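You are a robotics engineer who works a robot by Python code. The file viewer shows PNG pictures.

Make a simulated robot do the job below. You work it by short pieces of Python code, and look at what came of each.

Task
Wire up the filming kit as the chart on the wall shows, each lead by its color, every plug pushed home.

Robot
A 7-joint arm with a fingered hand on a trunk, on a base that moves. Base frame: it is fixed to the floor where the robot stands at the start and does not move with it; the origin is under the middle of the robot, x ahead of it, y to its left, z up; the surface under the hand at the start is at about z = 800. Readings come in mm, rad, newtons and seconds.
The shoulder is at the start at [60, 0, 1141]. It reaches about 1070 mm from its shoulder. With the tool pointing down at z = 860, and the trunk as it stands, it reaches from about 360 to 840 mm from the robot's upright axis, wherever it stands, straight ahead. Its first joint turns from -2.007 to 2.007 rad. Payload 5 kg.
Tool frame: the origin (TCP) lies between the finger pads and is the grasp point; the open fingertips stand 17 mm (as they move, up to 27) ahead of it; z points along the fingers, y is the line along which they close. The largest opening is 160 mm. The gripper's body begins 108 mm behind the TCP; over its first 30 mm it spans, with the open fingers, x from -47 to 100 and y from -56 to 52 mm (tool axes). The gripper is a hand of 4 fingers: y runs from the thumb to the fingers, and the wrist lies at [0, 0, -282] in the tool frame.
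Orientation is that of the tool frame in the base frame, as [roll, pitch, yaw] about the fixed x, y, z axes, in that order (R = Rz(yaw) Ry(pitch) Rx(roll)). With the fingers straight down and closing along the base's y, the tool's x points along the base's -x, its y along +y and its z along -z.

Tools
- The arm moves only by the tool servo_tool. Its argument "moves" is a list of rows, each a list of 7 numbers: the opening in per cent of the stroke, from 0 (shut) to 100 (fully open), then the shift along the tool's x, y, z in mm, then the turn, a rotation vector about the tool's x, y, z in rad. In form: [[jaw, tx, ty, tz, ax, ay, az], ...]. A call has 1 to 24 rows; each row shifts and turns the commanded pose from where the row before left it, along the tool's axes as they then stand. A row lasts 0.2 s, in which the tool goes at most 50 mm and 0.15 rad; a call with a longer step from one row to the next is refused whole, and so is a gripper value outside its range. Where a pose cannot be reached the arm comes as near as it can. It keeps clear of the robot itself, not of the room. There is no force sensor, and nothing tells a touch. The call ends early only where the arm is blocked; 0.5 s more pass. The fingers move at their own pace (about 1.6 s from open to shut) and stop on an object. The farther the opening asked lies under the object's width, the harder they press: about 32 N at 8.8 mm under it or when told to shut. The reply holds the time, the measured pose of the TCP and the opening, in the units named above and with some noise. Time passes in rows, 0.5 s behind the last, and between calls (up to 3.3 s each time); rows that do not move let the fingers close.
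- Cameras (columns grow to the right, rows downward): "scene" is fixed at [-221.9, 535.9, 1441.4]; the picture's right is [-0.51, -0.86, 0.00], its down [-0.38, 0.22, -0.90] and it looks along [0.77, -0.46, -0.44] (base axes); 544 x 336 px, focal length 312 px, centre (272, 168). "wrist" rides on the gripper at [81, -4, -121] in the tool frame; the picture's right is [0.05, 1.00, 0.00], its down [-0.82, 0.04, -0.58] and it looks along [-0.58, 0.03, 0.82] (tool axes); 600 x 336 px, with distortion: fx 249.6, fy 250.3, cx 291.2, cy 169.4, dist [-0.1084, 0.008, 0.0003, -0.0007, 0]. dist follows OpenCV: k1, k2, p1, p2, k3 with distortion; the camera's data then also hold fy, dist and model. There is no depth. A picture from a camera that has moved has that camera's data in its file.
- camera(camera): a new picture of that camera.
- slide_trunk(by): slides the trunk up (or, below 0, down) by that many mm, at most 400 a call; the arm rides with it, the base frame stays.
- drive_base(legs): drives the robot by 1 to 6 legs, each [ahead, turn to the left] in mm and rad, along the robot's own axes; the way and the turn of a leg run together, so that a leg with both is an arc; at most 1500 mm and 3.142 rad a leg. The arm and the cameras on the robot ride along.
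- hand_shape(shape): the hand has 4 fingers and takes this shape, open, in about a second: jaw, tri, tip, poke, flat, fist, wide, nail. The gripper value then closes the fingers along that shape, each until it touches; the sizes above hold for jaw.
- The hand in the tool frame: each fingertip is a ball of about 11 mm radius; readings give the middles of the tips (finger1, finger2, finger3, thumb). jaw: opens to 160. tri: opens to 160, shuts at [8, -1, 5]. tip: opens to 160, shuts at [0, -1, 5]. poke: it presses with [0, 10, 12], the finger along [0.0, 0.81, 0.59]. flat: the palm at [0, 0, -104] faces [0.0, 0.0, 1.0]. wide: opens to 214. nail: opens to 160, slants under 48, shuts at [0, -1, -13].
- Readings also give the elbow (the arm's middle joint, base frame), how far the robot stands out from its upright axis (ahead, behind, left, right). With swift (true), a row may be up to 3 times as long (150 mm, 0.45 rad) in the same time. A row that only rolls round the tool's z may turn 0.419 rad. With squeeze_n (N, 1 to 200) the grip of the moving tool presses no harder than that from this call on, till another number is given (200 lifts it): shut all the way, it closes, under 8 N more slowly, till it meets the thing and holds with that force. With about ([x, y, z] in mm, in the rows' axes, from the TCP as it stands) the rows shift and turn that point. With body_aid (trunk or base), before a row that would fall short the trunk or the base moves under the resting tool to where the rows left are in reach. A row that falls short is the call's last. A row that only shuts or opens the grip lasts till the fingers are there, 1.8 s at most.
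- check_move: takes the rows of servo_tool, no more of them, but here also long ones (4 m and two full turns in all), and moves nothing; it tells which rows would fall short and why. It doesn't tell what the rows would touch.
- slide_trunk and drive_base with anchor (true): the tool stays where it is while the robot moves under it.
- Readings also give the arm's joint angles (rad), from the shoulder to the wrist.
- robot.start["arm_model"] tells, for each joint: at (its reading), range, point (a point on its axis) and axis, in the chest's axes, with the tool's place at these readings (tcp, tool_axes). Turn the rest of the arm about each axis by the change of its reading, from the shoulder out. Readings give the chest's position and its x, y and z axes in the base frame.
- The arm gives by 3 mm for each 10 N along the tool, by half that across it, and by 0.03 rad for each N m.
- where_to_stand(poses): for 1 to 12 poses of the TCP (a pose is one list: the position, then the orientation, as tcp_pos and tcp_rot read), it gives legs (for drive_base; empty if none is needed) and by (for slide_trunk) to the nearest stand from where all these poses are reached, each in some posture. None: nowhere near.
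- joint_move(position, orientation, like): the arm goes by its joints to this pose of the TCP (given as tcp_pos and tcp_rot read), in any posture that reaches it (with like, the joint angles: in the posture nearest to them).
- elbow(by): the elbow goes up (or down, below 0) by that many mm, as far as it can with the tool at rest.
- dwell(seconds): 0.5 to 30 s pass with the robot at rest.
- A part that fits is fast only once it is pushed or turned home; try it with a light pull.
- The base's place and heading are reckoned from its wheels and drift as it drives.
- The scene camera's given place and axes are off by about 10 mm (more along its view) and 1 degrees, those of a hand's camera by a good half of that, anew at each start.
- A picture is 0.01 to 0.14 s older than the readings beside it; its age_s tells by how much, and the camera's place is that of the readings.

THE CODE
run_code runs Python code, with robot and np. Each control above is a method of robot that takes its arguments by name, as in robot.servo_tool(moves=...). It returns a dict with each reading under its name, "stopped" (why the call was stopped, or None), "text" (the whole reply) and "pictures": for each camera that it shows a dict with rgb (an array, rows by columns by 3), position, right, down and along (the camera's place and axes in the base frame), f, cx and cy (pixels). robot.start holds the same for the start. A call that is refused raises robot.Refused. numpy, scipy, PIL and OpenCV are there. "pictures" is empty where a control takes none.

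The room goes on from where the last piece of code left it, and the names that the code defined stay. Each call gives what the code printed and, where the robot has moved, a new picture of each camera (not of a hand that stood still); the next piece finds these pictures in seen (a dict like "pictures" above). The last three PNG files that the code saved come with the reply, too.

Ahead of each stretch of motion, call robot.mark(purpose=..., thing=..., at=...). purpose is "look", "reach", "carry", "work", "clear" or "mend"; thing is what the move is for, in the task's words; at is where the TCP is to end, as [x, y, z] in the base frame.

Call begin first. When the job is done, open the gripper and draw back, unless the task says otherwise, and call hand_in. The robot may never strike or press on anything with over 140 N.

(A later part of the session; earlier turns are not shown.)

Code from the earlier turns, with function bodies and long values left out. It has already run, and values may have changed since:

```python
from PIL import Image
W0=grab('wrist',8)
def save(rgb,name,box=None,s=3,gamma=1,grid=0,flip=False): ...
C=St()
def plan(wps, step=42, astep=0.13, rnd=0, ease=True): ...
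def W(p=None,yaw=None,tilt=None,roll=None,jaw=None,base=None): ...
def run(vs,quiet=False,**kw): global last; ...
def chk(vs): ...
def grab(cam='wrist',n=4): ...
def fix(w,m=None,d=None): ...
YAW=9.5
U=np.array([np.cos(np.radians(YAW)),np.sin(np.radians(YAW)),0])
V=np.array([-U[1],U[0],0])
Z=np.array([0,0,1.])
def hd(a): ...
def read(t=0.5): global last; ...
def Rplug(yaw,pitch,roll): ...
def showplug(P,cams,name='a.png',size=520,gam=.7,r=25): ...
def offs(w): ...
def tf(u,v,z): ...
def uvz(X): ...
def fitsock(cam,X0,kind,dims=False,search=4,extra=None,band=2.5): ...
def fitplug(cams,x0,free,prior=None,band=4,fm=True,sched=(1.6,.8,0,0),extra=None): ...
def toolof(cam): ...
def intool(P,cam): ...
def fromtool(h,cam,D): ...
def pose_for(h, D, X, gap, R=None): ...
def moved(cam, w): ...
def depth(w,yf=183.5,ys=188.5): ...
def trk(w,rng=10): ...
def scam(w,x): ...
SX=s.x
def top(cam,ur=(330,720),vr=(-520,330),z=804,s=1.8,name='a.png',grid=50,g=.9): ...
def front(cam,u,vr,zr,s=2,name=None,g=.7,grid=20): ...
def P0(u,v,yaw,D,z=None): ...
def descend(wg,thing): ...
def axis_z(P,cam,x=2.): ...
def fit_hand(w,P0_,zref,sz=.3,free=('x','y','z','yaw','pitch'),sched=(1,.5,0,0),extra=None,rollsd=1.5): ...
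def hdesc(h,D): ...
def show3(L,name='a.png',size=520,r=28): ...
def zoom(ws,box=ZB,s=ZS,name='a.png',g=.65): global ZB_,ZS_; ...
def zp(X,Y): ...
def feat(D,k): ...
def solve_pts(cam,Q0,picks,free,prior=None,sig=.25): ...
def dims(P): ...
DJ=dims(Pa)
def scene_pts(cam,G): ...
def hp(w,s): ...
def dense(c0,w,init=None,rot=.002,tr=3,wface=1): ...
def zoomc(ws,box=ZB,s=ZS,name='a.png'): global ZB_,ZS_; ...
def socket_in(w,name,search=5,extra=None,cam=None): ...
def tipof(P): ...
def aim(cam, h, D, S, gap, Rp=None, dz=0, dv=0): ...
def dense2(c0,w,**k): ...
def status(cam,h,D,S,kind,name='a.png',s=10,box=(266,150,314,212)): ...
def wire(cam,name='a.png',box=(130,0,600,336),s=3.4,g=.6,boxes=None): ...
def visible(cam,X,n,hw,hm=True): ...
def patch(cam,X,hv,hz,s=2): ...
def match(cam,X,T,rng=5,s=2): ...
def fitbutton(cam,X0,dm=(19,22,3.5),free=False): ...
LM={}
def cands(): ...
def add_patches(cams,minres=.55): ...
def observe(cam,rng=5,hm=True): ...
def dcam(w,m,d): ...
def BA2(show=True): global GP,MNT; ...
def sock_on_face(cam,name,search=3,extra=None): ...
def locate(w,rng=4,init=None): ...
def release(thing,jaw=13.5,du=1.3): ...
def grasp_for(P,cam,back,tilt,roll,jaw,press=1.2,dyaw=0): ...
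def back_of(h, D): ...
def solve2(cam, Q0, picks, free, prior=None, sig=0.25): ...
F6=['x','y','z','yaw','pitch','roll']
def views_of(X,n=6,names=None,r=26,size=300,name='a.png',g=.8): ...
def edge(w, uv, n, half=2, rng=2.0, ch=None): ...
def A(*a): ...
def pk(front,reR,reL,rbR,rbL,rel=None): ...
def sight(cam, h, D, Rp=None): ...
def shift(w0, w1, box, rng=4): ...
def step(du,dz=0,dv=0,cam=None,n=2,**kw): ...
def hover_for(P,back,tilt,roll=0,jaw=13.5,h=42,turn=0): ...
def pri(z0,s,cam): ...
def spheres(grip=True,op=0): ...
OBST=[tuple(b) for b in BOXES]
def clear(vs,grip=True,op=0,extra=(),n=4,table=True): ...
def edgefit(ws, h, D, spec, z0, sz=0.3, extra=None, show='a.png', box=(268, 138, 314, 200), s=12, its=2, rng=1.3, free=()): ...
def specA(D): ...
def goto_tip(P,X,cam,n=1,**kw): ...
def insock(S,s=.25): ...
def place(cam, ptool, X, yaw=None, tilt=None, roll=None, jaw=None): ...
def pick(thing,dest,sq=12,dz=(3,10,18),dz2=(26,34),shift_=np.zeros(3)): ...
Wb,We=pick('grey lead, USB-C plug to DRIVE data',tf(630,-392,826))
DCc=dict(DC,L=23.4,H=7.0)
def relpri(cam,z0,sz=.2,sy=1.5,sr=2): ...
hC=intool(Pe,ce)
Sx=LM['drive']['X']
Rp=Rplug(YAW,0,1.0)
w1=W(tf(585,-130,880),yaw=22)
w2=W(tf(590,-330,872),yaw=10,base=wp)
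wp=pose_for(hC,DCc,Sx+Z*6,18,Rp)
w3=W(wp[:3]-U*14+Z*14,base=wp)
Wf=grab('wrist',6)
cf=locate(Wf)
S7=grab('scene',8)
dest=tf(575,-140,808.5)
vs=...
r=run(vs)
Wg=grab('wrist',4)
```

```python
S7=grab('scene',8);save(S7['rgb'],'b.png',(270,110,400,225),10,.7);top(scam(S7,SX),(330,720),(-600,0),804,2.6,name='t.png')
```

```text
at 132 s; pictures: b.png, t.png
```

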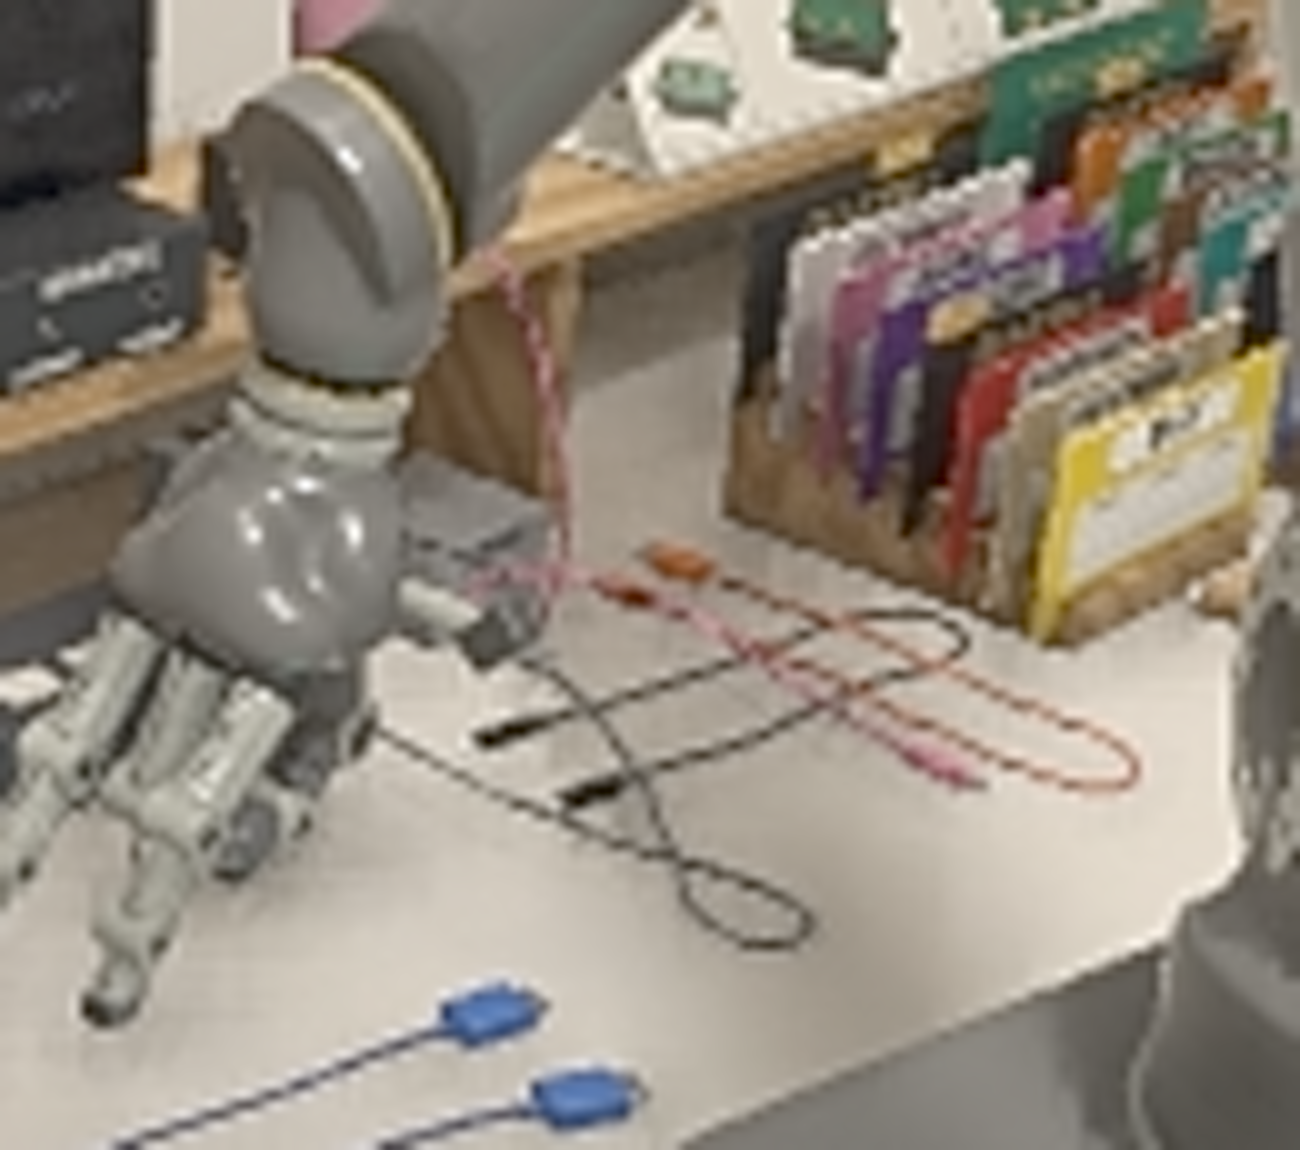

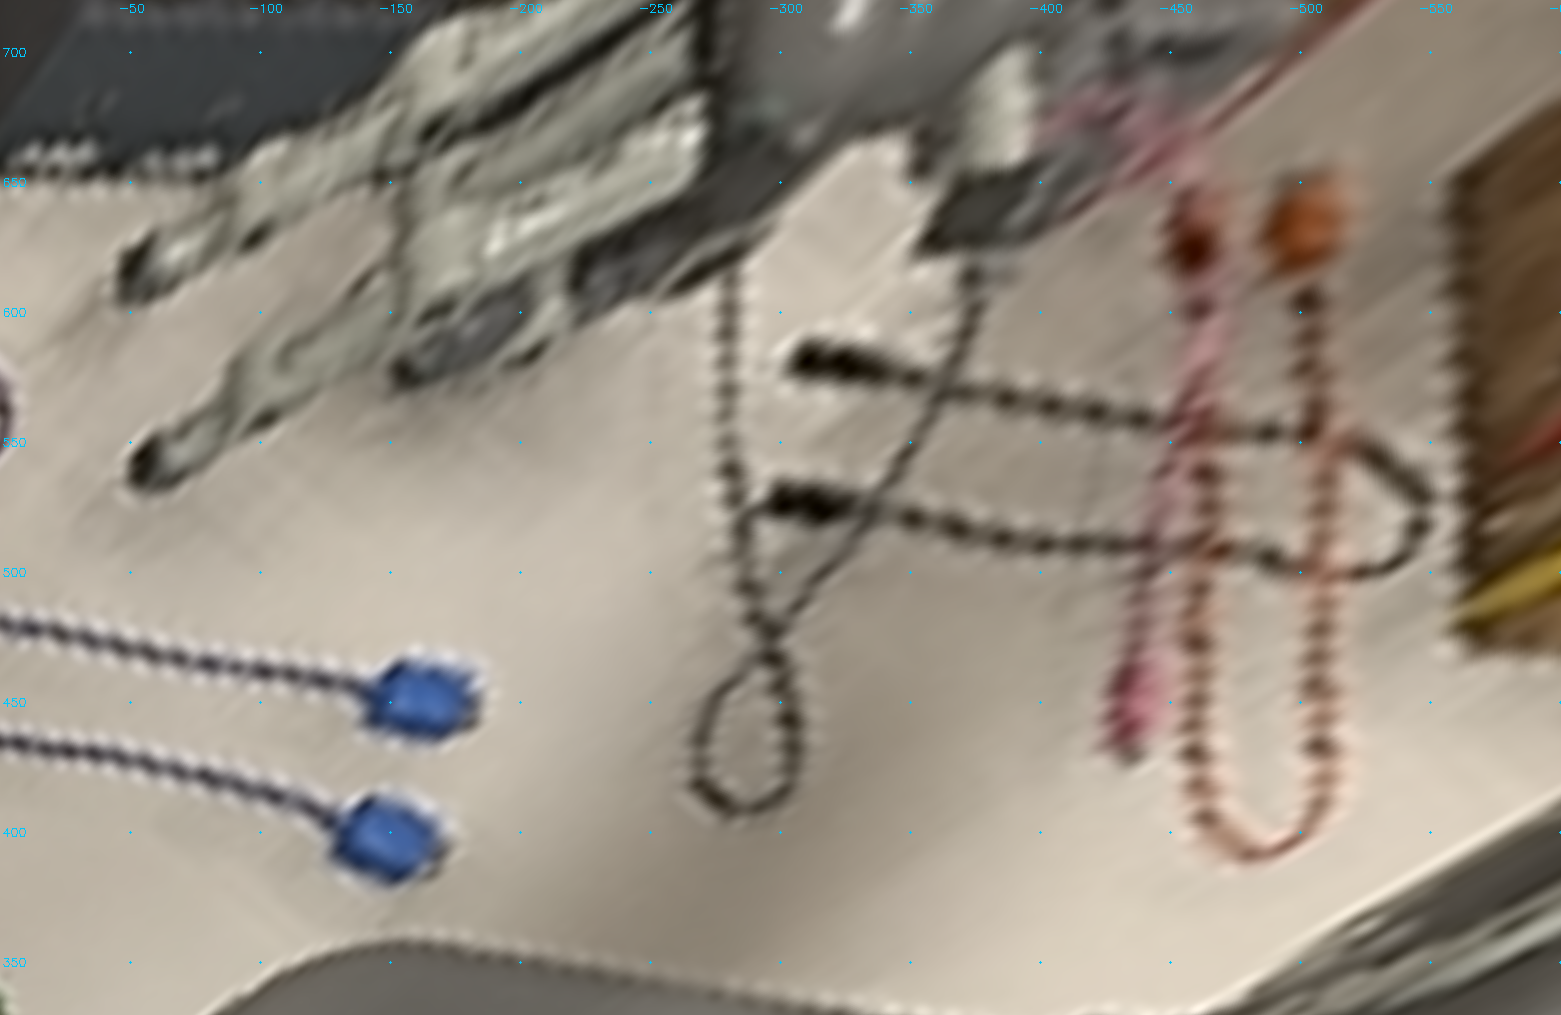

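```python
ims=[top(c,(320,560),(-680,-380),801,2.5,name=None,grid=20) for c in(fix(W0),scam(S7,SX))]
Image.fromarray(np.hstack(ims)).save('a.png')
ims=[top(fix(globals()[k]),(320,560),(-680,-380),801,2.5,name=None,grid=20) for k in('W26','W27')]
Image.fromarray(np.hstack(ims)).save('b.png')
```

```text
at 132 s; pictures: a.png, b.png
```

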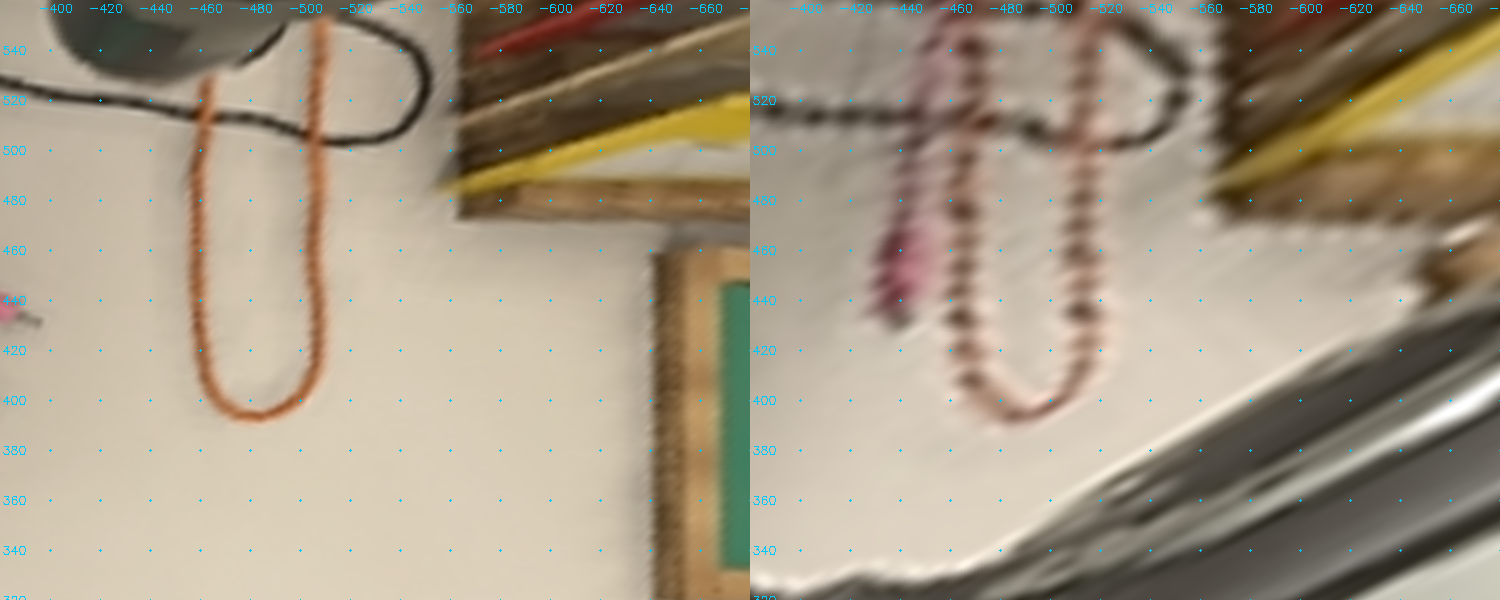

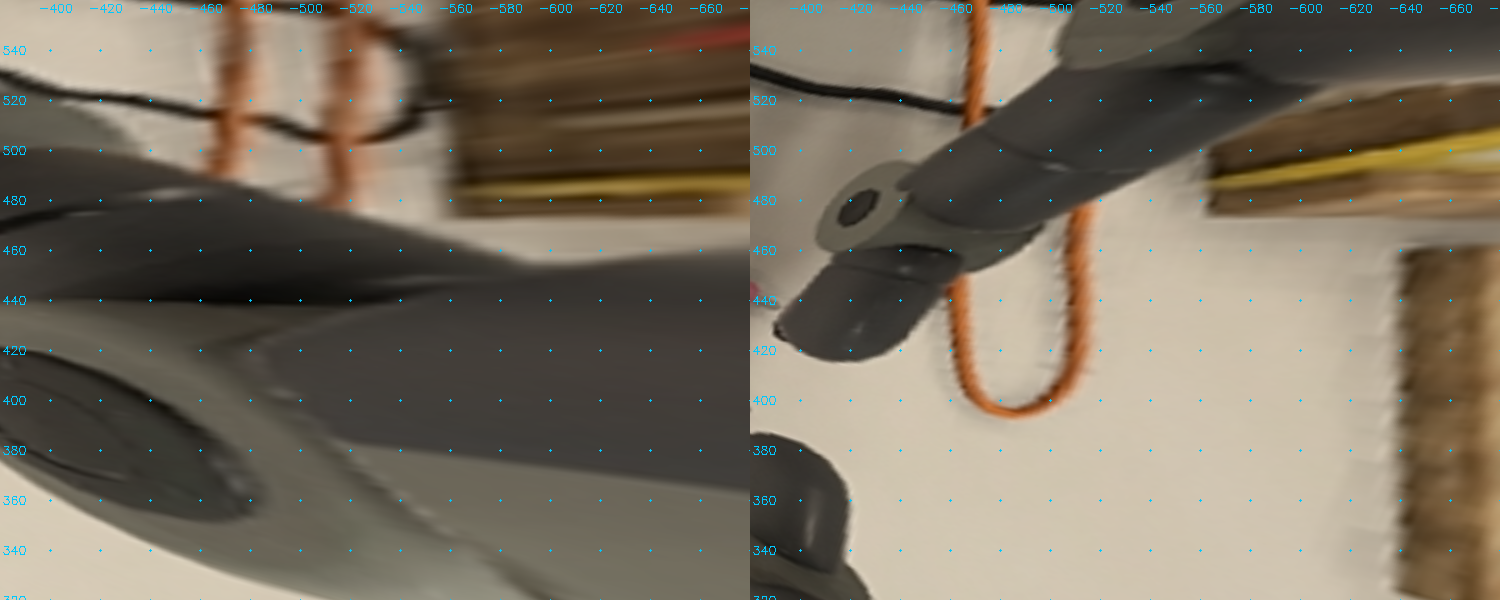

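```python
OBST.append((470,700,-760,-558,800,940))
DJ=dict(DJ,l=13.5)
Pe=P0(439,-432,175,DJ);wh=hover_for(Pe,6.5,8,0,jaw=10,turn=-360-14);print(wh)
vs=plan([W(C.p+Z*35,yaw=8,tilt=6,roll=5,jaw=10),W(tf(480,-250,885),yaw=-110,tilt=6,roll=0,jaw=10),W(wh[:3]+Z*30+V*45,base=wh),wh],step=35,astep=.145,rnd=30);print(len(vs));clear(vs,grip=False,op=3,table=False)
chk(vs+[W(wh[:3]-Z*42,base=wh)])
```

```text
[ 525.36 -353.55  844.5  -189.5     8.      0.     10.  ]
28
clearance: [(3.1, 'f1k1', 'box10', 'row', 27.0), (9.6, 'f1', 'box10', 'row', 26.7), (17.9, 'f1k2', 'box10', 'row', 27.0), (23.5, 'f3', 'box0', 'row', 5.0)]
every row is in reach
fingertips at the last pose, as now bent (base frame): [[539.0, -451.0, 795.0], [527.0, -357.0, 819.0], [479.0, -454.0, 807.0], [530.0, -340.0, 814.0]]
at 132 s; pictures: scene, wrist
```

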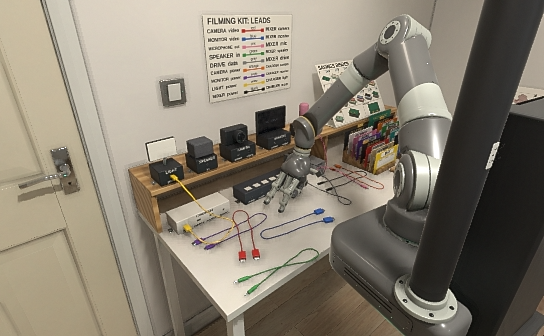

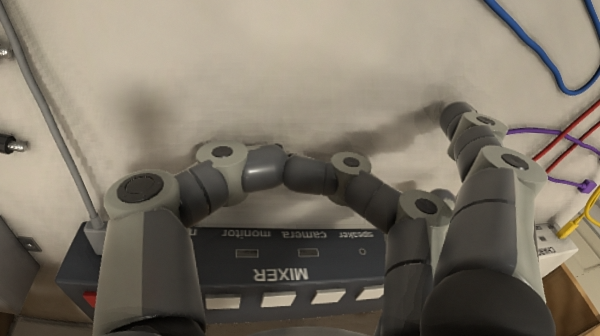

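```python
wh=hover_for(Pe,6.5,8,0,jaw=10,turn=-360-17)
vs=plan([W(C.p+Z*35,yaw=8,tilt=6,roll=5,jaw=10),W(tf(480,-250,885),yaw=-110,tilt=6,roll=0,jaw=10),W(wh[:3]+Z*30+V*45,base=wh),wh],step=35,astep=.145,rnd=30)
for v in vs: v[6]=10
clear(vs,grip=False,op=3,table=False)
robot.mark(purpose='reach',thing='pink lead, second jack',at=list((wh[:3]-Z*42).round()))
r=run(vs);print(r['fingertips'],r['joint angles'])
Wm=grab('wrist',5);cm=locate(Wm);print(cm['n'],uvz(toolof(cm)[0]-Wm['cmd'][:3]),cm['sd'])
PA=fitplug([cm],dict(Pe),['x','y','yaw'],sched=(3,2,1.2,0,0));print(uvz(PA['pos']),PA['yaw']-YAW,PA['rms'],PA['sd']);showplug(PA,[cm],size=700,r=32)
```

```text
clearance: [(8.0, 'f1k1', 'box10', 'row', 27.0), (16.4, 'f1', 'box10', 'row', 27.0), (17.9, 'f1k2', 'box10', 'row', 27.0), (23.5, 'f3', 'box0', 'row', 5.0)]
t 138.3 tcp [526.0, -353.2, 845.1] err [0.73 0.32 0.6 ] roterr(mrad) [ 3.  5. -0.] w 15.6 stop None
[[30.4, 125.4, -15.3], [-0.5, 18.0, -11.8], [-29.6, 124.6, -14.3], [-0.4, -20.1, -13.4]] [0.401, 0.862, -0.323, 1.513, -0.066, 1.101, 0.709]
0 [0.44 0.23 1.09] [0.9 0.9 0.9]
[ 434.86 -432.29  805.  ] 177.67670554452056 0.7751008044726998 {'x': 0.06, 'y': 0.05, 'yaw': 0.14}
at 138 s; pictures: scene, wrist, a.png
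```

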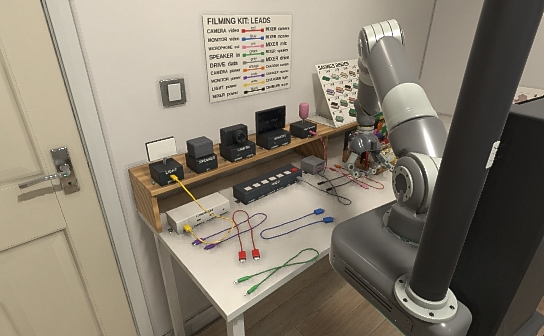

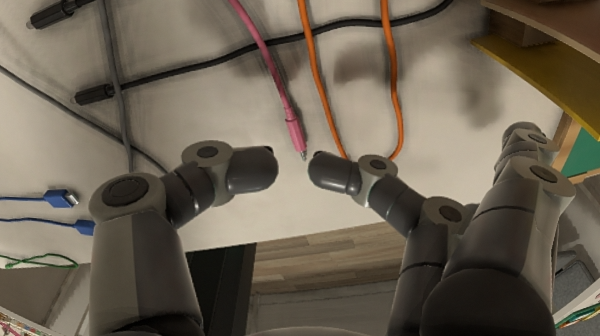

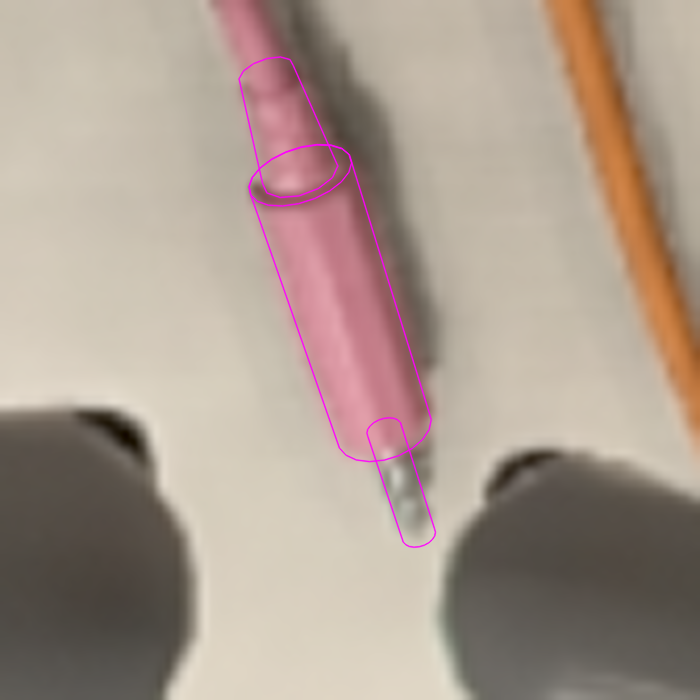

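```python
wg=grasp_for(PA,cm,6.5,8,0,10,press=.6,dyaw=-17);print(wg);clear(wg,grip=False,op=4,table=False)
Wa=descend(wg,'pink lead, second jack')
ca=locate(Wa)
Pa=fitplug([ca],dict(PA),['x','y','yaw'],sched=(.8,0,0));print(Pa['rms'],uvz(Pa['pos']-PA['pos']),Pa['yaw']-PA['yaw'],Pa['L'])
hA0=intool(Pa,ca);hdesc(hA0,Pa);print(back_of(hA0,Pa),axis_z(Pa,ca))
showplug(Pa,[ca],size=700,r=30)
```

```text
[ 520.81 -353.8   801.18 -189.82    8.      0.     10.  ]
clearance: [(7.5, 'f1k1', 'box10', 'row', 0.0), (14.9, 'f1', 'box10', 'row', 0.0), (18.7, 'f1k2', 'box10', 'row', 0.0)]
t 139.4 tcp [520.8, -354.9, 801.7] err [-0.01 -1.1   0.52] roterr(mrad) [3. 3. 0.] w 15.6 stop None
[[30.4, 125.4, -15.3], [-0.5, 18.0, -11.8], [-29.6, 124.6, -14.3], [-0.4, -20.1, -13.4]]
0.8912024548727849 [-0.55 -0.99  0.  ] -0.14404647613218913 28.201496308197473
front [-20.45   3.87   0.03] tip [-33.24   7.79   1.86] rel yaw 17.0 pitch -7.8 roll 2.4
(np.float64(5.411396599417397), np.float64(9.019274806484717)) -3.1767643711695572
at 140 s; pictures: scene, wrist, a.png
```

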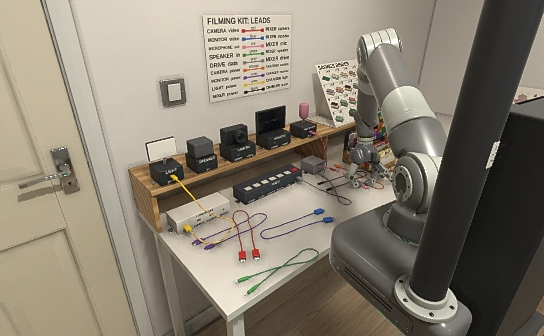

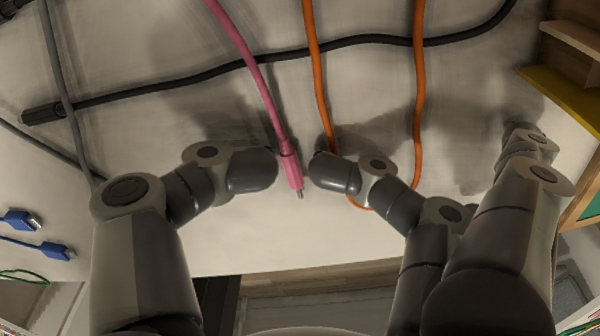

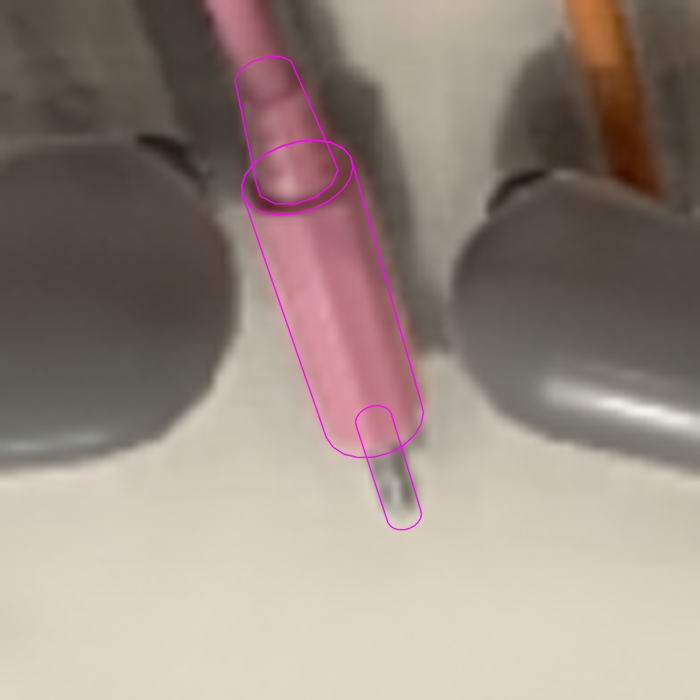

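```python
def pick(thing,dest,sq=14,dz=(3,10,18,26,34),shift_=np.zeros(3),away=np.zeros(3)):
    p=C.p+shift_
    vs=([W(p)] if np.any(shift_) else [])+[W(p,jaw=0),W(p,jaw=0)]
    r=run(vs,quiet=True,squeeze_n=sq);print('closed',r['gripper_width'],r['fingertips']);wb=grab('wrist',4)
    robot.mark(purpose='carry',thing=thing,at=list(np.round(dest)))
    r=run([W(p+Z*z+away*(z/dz[-1])**2) for z in dz]);print(r['fingertips'])
    return wb,grab('wrist',6)
Wb,We=pick('pink lead, second jack to MIXER mic',tf(625,-210,826),away=V*12)
zoom([Wa,Wb,We],(266,130,316,208),10,'a.png',.6)
```

```text
closed 1.3 [[30.0, 117.6, -8.7], [-0.3, 9.4, -11.7], [-29.8, 106.6, 0.4], [0.2, -15.2, -13.8]]
t 143.2 tcp [520.0, -343.3, 834.3] err [ 1.17 -1.34 -0.88] roterr(mrad) [ 1.  1. -2.] w 1.2 stop None
[[29.5, 95.3, 4.5], [-0.3, 9.4, -11.7], [-29.5, 104.1, 2.2], [0.2, -15.2, -13.8]]
at 143 s; pictures: scene, wrist, a.png
```

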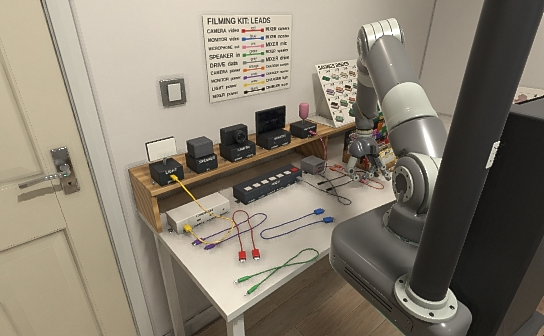

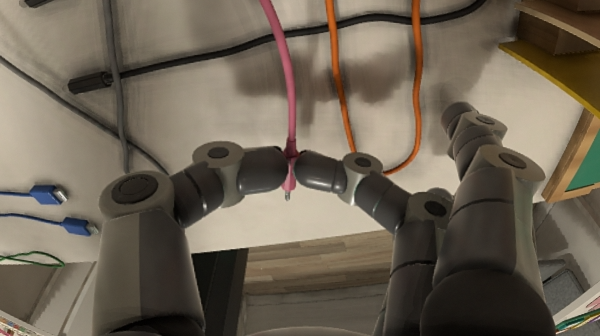

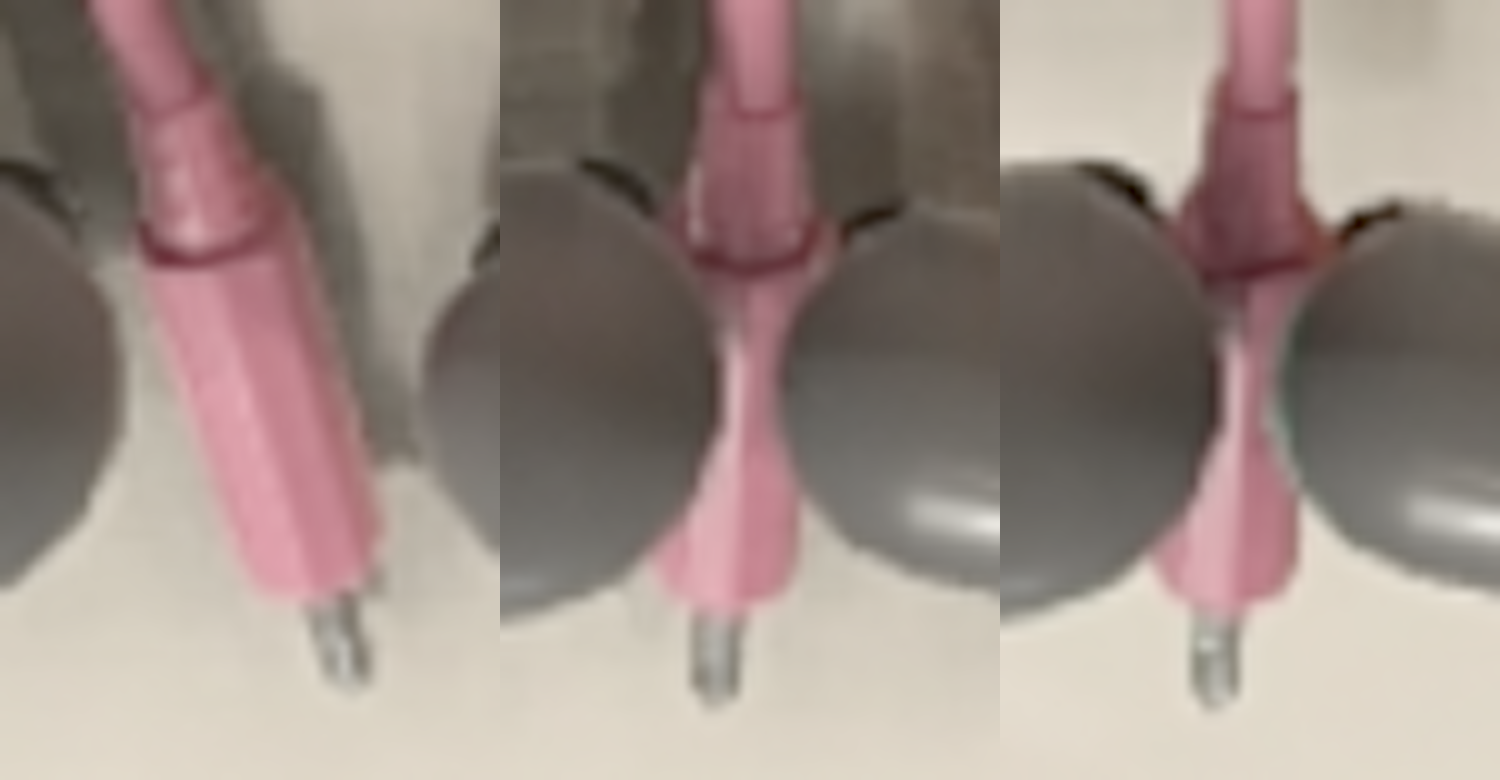

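```python
ZT=799.9
ce=locate(We);DJv=dict(DJ,l=12.4)
Q=fromtool(hA0,ce,DJv);Q['yaw']=C.yaw
def jpri(cam,z0,sz=.2): return lambda Q:[(axis_z(Q,cam)-z0)/sz,Q['roll']/1]
Pe=solve2(ce,Q,[('tip',zp(1212,703),(1,1)),('front',zp(1226,611),(1,1)),('rear',zp(1247,276),(.5,1)),('rel',zp(1257,116),(1,.3))],F6+['l'],jpri(ce,-2.4))
hJ=intool(Pe,ce);hdesc(hJ,Pe);print(Pe['rms'],back_of(hJ,Pe),Pe['l']);showplug(Pe,[ce],size=700,r=30)
def noroll(h):
    # round plug: take its roll equal to the hand's
    x=h[1][:,0];y=np.array([0,1.,0]);y=y-x*(x@y);y/=np.linalg.norm(y);return h[0],np.c_[x,y,np.cross(x,y)]
hJ=noroll(hJ);DJj=dict(DJv,l=Pe['l'])
Sx=LM['mixmic']['X']
OBST.append((618,656,-266,-249,820,827.5))
for psi in(4,5,6,7):
    Rp=Rplug(YAW+psi,0,3);w=pose_for(hJ,DJj,Sx,-5,Rp);print(psi,end=' ');clear(w,n=4)
```

```text
front [-22.13  -1.58   1.53] tip [-34.76  -1.5    3.59] rel yaw 0.4 pitch -9.3 roll 0.2
0.20693533602248723 (np.float64(4.178919153777951), np.float64(9.791045696170464)) 12.792329341859679
4 clearance: [(-5.6, 'f3', 'box0', 'row', 0.0), (-2.4, 'f3k1', 'box0', 'row', 0.0), (-0.5, 'thk1', 'box11', 'row', 0.0), (4.0, 'f1', 'box9', 'row', 0.0)]
5 clearance: [(-3.9, 'f3', 'box0', 'row', 0.0), (-1.1, 'f3k1', 'box0', 'row', 0.0), (-0.5, 'thk1', 'box11', 'row', 0.0), (4.0, 'f1', 'box9', 'row', 0.0)]
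6 clearance: [(-2.2, 'f3', 'box0', 'row', 0.0), (-0.5, 'thk1', 'box11', 'row', 0.0), (0.2, 'f3k1', 'box0', 'row', 0.0), (4.0, 'f1', 'box9', 'row', 0.0)]
7 clearance: [(-0.5, 'f3', 'box0', 'row', 0.0), (-0.5, 'thk1', 'box11', 'row', 0.0), (1.5, 'f3k1', 'box0', 'row', 0.0), (4.0, 'f1', 'box9', 'row', 0.0)]
at 143 s; pictures: a.png
```

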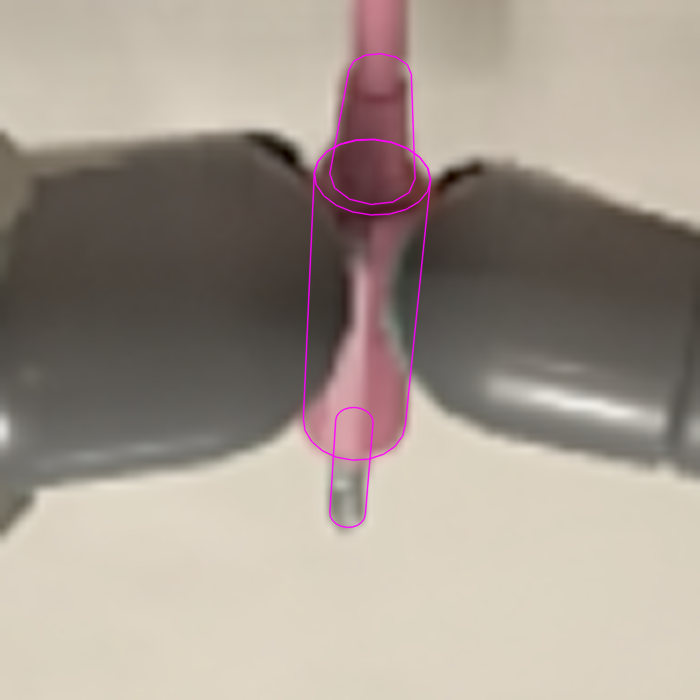

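```python
print([ (j['range']) for j in robot.start['arm_model']['joints']] if 'joints' in robot.start['arm_model'] else robot.start['arm_model'])
print(last['joint angles'],last['joints allow a turn about the tool\'s z of'])
psi=7.5;Rp=Rplug(YAW+psi,0,1)
wp=pose_for(hJ,DJj,Sx+Z*5,12,Rp);print(wp)
w1=W(tf(470,-350,875),yaw=C.yaw-45);w2=W(tf(520,-240,875),yaw=wp[3]+35,tilt=9);w3=W(wp[:3]-hd(YAW+psi)*25+Z*14,base=wp)
vs=plan([w1,w2,w3,wp],step=35,astep=.14,rnd=35);print(len(vs));clear(vs,n=5);chk(vs)
```

```text
{'at': [-0.09111, -0.11327, -0.16266, 2.04675, -0.429, 1.42873, -2.04308], 'range': [[-1.95477, 1.95477], [-0.31416, 2.70526], [-2.56563, 2.56563], [0.03491, 2.56563], [-2.86234, 2.86234], [-2.86234, 2.86234], [-3.00197, 3.00197]], 'point': [[60.0, -0.1, -99.9], [60.0, -0.1, 0.1], [46.9, -1.3, 115.4], [55.6, -6.9, 388.9], [187.0, -16.0, 381.0], [436.3, -31.9, 285.8], [436.3, -31.9, 215.8]], 'axis': [[0.0, 0.0, -1.0], [-0.091, 0.9958, 0.0], [-0.1125, -0.0103, 0.9936], [0.0704, 0.9974, 0.0183], [0.9326, -0.0593, -0.3561], [0.3944, 0.7709, -0.5002], [0.0002, -0.0001, -1.0]], 'slides': [False, False, False, False, False, False, False], 'tcp': [436.3, -31.9, 4.1], 'tool_axes': [[-1.0, 0.0005, -0.0002], [0.0005, 1.0, -0.0001], [0.0002, -0.0001, -1.0]]}
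[0.391, 0.853, -0.314, 1.562, -0.054, 1.045, 0.691] [3.665, -4.189]
[ 636.23 -110.69  826.78 -343.35    9.25    1.      0.  ]
21
clearance: [(5.6, 'f1', 'box9', 'row', 20.0), (7.1, 'thk1', 'box11', 'row', 20.0), (9.2, 'th', 'box11', 'row', 20.0), (15.2, 'f3', 'box9', 'row', 20.0), (17.2, 'f3', 'box0', 'row', 20.0)]
every row is in reach
fingertips at the last pose, as now bent (base frame): [[581.0, -28.0, 820.0], [632.0, -102.0, 839.0], [635.0, -3.0, 833.0], [639.0, -126.0, 841.0]]
at 143 s; pictures: scene, wrist
```

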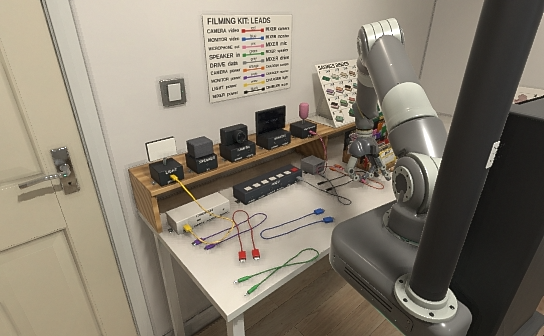

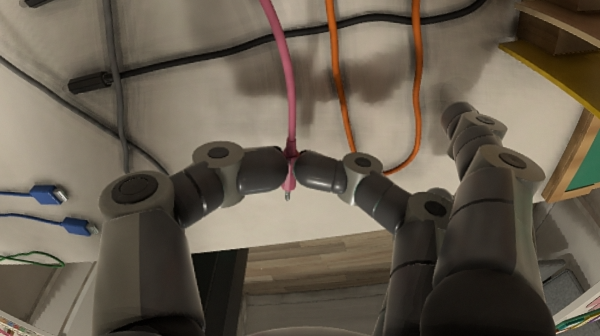

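```python
r=run(vs);print(r['fingertips'],r['joint angles'],r['joints allow a turn about the tool\'s z of'])
Wf=grab('wrist',6);cf=locate(Wf);print(cf['n'],list(cf['ob']),uvz(toolof(cf)[0]-Wf['cmd'][:3]),cf['sd'])
P,im=status(cf,hJ,DJj,Sx,'J',s=10,box=(258,135,324,225))
```

```text
t 147.8 tcp [635.7, -110.2, 827.7] err [-0.53  0.49  0.92] roterr(mrad) [ 2.  0. -1.] w 1.1 stop None
[[29.5, 95.3, 4.5], [-0.3, 9.4, -11.7], [-29.5, 104.1, 2.2], [0.2, -15.2, -13.8]] [-0.483, 1.054, -0.998, 1.784, 0.983, 1.115, 3.014] [0.175, -6.283]
6 ['btn4', 'btn5', 'drive', 'p-398_809', 'p-398_840', 'p-382_840'] [ 0.13 -0.34  0.74] [0.26 0.19 0.2 ]
tip - socket (u,v,z) [-11.77  -1.86   5.79] yaw 7.6 pitch 0.1 roll 0.9
at 148 s; pictures: scene, wrist, a.png
```

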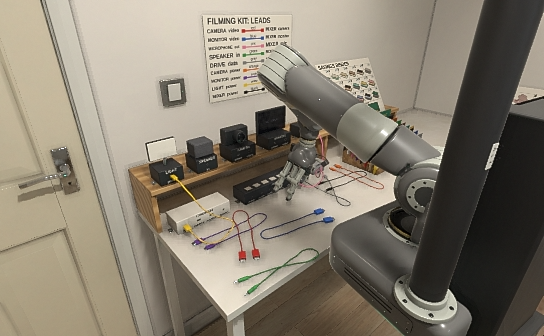

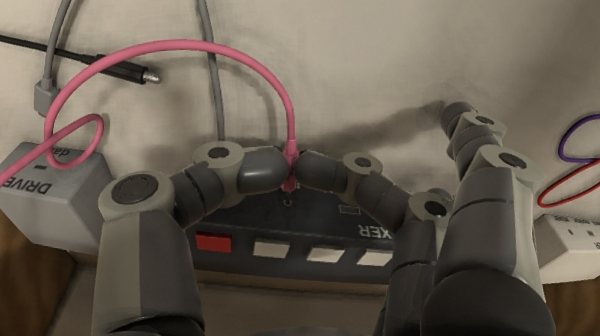

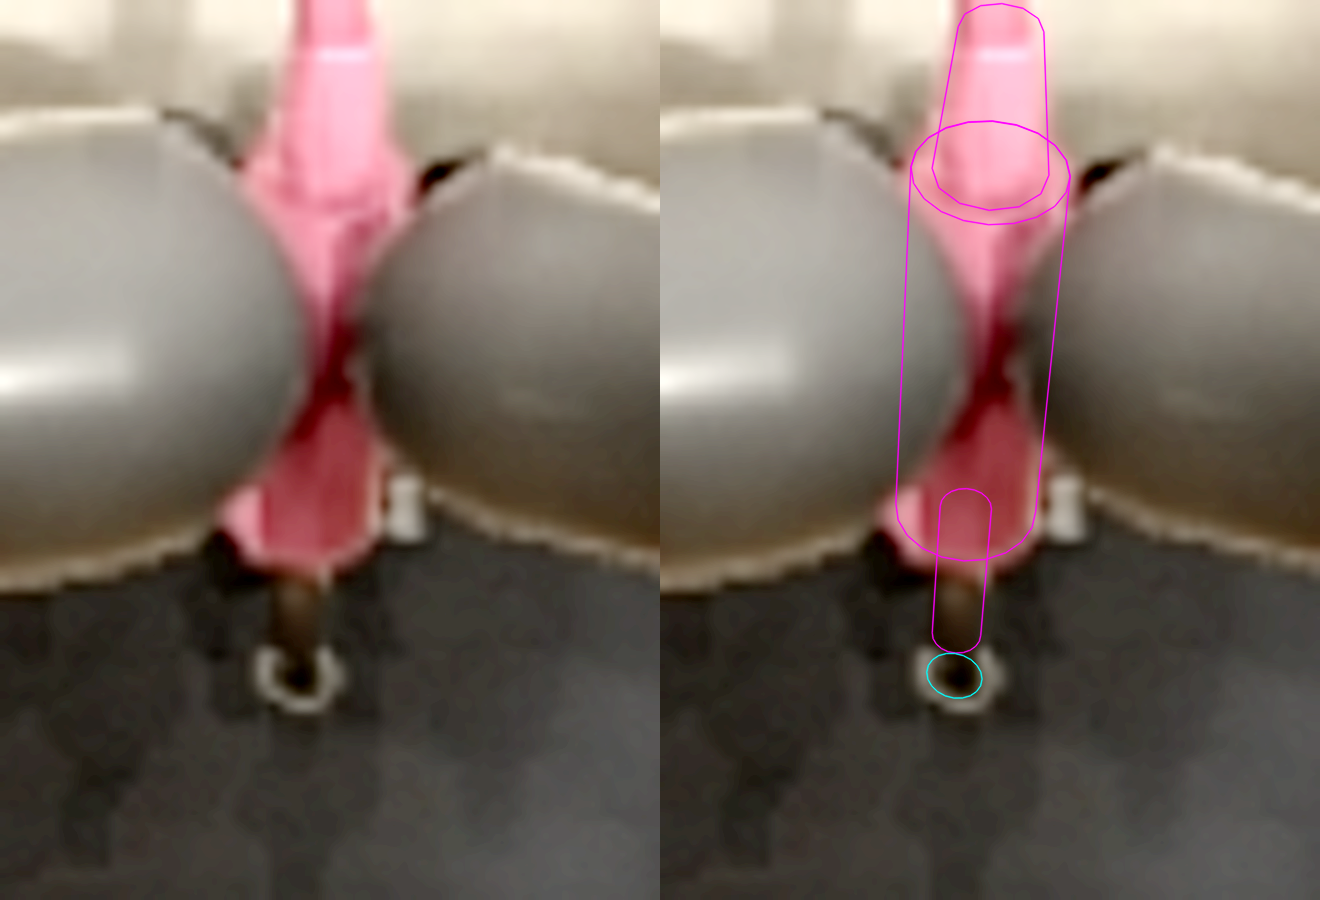

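```python
ZB_,ZS_=(258,135,324,225),10
Pf=solve2(cf,P,[('tip',zp(297,666),(1,.5)),('front',zp(304,571),(1,1)),('rear',zp(331,214),(.5,.7)),('rel',zp(338,56),(1,.5))],F6,jpri(cf,-2.0))
hJ=noroll(intool(Pf,cf));hdesc(hJ,Pf);print(Pf['rms'],back_of(hJ,Pf))
f=fitsock(cf,Sx,'J',search=0,extra=lambda cam,G:G[:,1]>201);print('socket fit',f['x'],f['r2'])
Sx=Sx+V*f['x'][0]+Z*f['x'][1]*.7
fw=hd(YAW+psi);d=sight(cf,hJ,DJj,Rp);print(uvz(d))
w1=aim(cf,hJ,DJj,Sx-3*d,0,Rp);print(w1,uvz(w1[:3]-C.p));clear(w1)
r=run(plan([w1],step=4,astep=.03,ease=False))
Wg=grab('wrist',6);cg=dense2(cf,Wg);print(cg['dev'],cg['drot'],cg['q']);cg_=locate(Wg,init=cg);print(cg_['n'],uvz(cg_['position']-cg['position']))
P,im=status(cg,hJ,DJj,Sx,'J',s=18,box=(270,180,306,215));print('want',uvz(-3*d))
```

```text
front [-22.14  -1.45   0.46] tip [-34.86  -1.33   1.76] rel yaw 0.5 pitch -5.9 roll 0.1
0.15913269259471985 (np.float64(4.903577074934272), np.float64(10.135307238352741))
socket fit [ 0.23 -0.1 ] 0.8937532823621911
[ 0.73  0.12 -0.67]
[ 645.42 -107.42  823.23 -343.6     5.76    1.1     0.  ] [ 9.61  1.71 -3.55]
clearance: [(2.4, 'thk1', 'box11', 'row', 0.0), (4.0, 'f1', 'box9', 'row', 0.0), (6.8, 'f3k1', 'box0', 'row', 0.0), (7.2, 'f3', 'box0', 'row', 0.0)]
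t 149.1 tcp [646.3, -108.6, 822.7] err [ 0.88 -1.18 -0.53] roterr(mrad) [ 1. -0.  5.] w 1.1 stop None
[ 0.45 -0.69 -0.95] [ 2.51 -2.33  3.03] 0.8615980744361877
4 [0.12 0.15 0.17]
tip - socket (u,v,z) [-1.72 -0.95  1.15] yaw 7.7 pitch 0.2 roll 1.1
want [-2.19 -0.37  2.01]
at 149 s; pictures: scene, wrist, a.png
```

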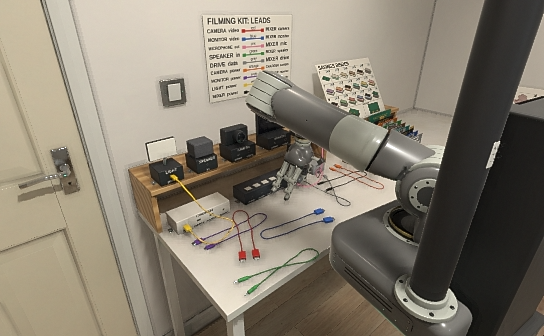

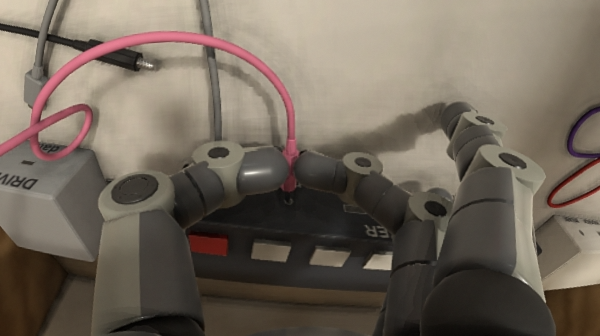

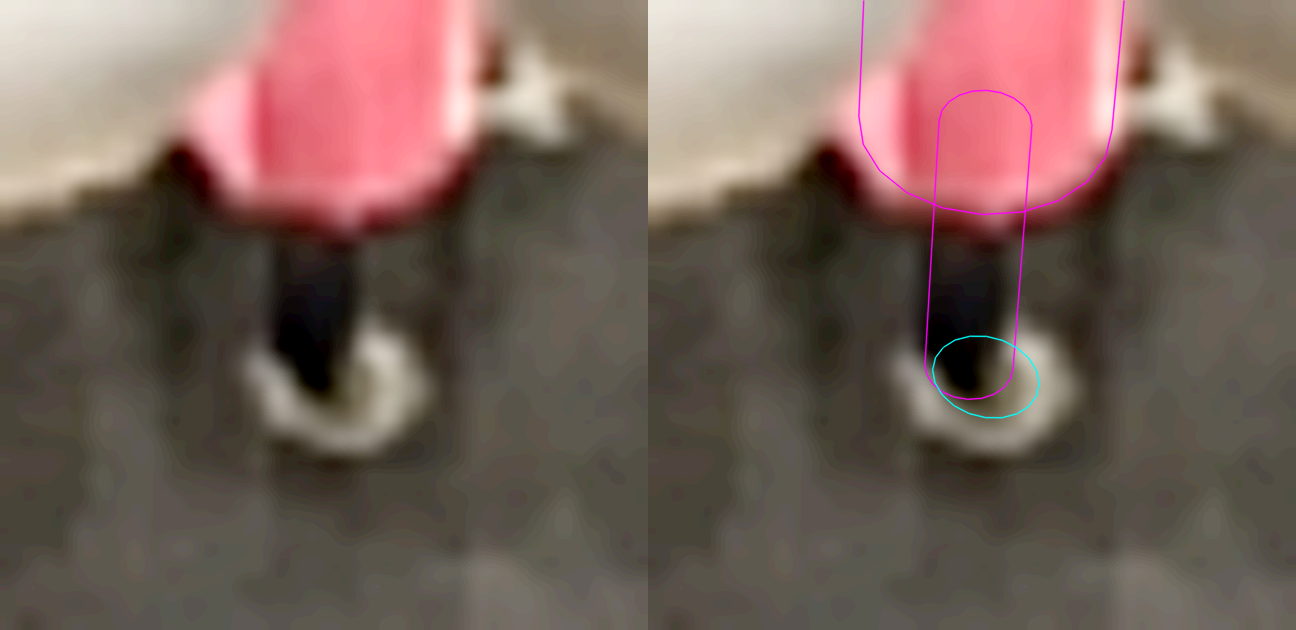

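```python
robot.mark(purpose='work',thing='pink lead, jack into MIXER mic',at=list((C.p+U*7).round()))
p0=C.p.copy();r=run([W(p0+V*1.2+U*.5),W(p0+V*1.35+U*2.0-Z*.9)],quiet=True)
Wh=grab('wrist',6);ch=dense2(cg,Wh);print(ch['dev'],ch['drot'],ch['q'])
P,im=status(ch,hJ,DJj,Sx,'J',s=18,box=(270,180,306,215))
```

```text
[-0.39  0.57  0.62] [ 0.09 -2.26 -0.44] 0.5841759443283081
tip - socket (u,v,z) [-0.1   0.96  0.94] yaw 7.7 pitch 0.3 roll 1.1
at 150 s; pictures: scene, wrist, a.png
```

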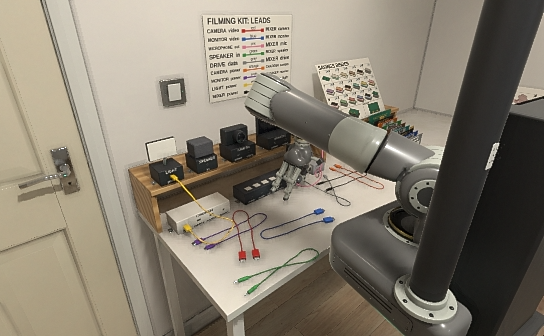

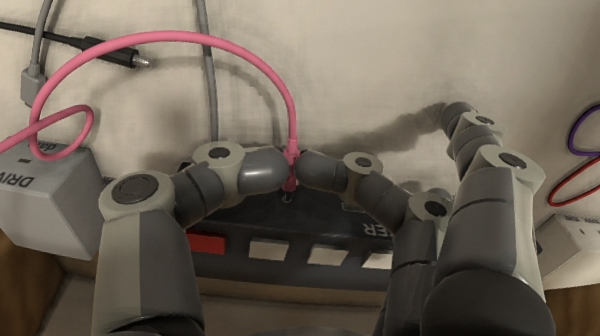

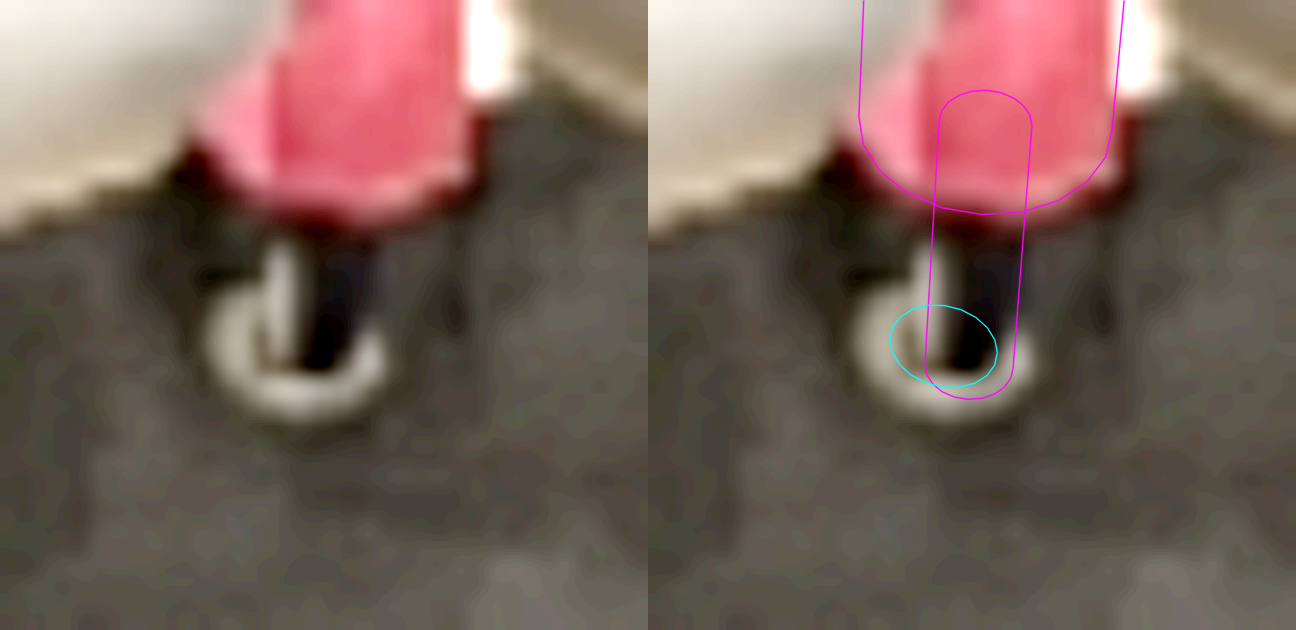

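```python
Wi,ci=step(4,-.6,-.4,ch,2)
P,im=status(ci,hJ,DJj,Sx,'J',s=10,box=(262,135,320,215))
```

```text
moved [ 2.36 -1.26 -0.68] dev [-1.64 -0.86 -0.08] drot [-0.46 -0.74 -0.96] q 0.62 w 0.9 [[29.5, 95.3, 4.5], [0.5, 10.5, -11.3], [-29.5, 104.1, 2.2], [0.2, -15.2, -13.8]]
tip - socket (u,v,z) [ 2.26 -0.33  0.28] yaw 7.6 pitch 0.3 roll 1.1
at 151 s; pictures: scene, wrist, a.png
```

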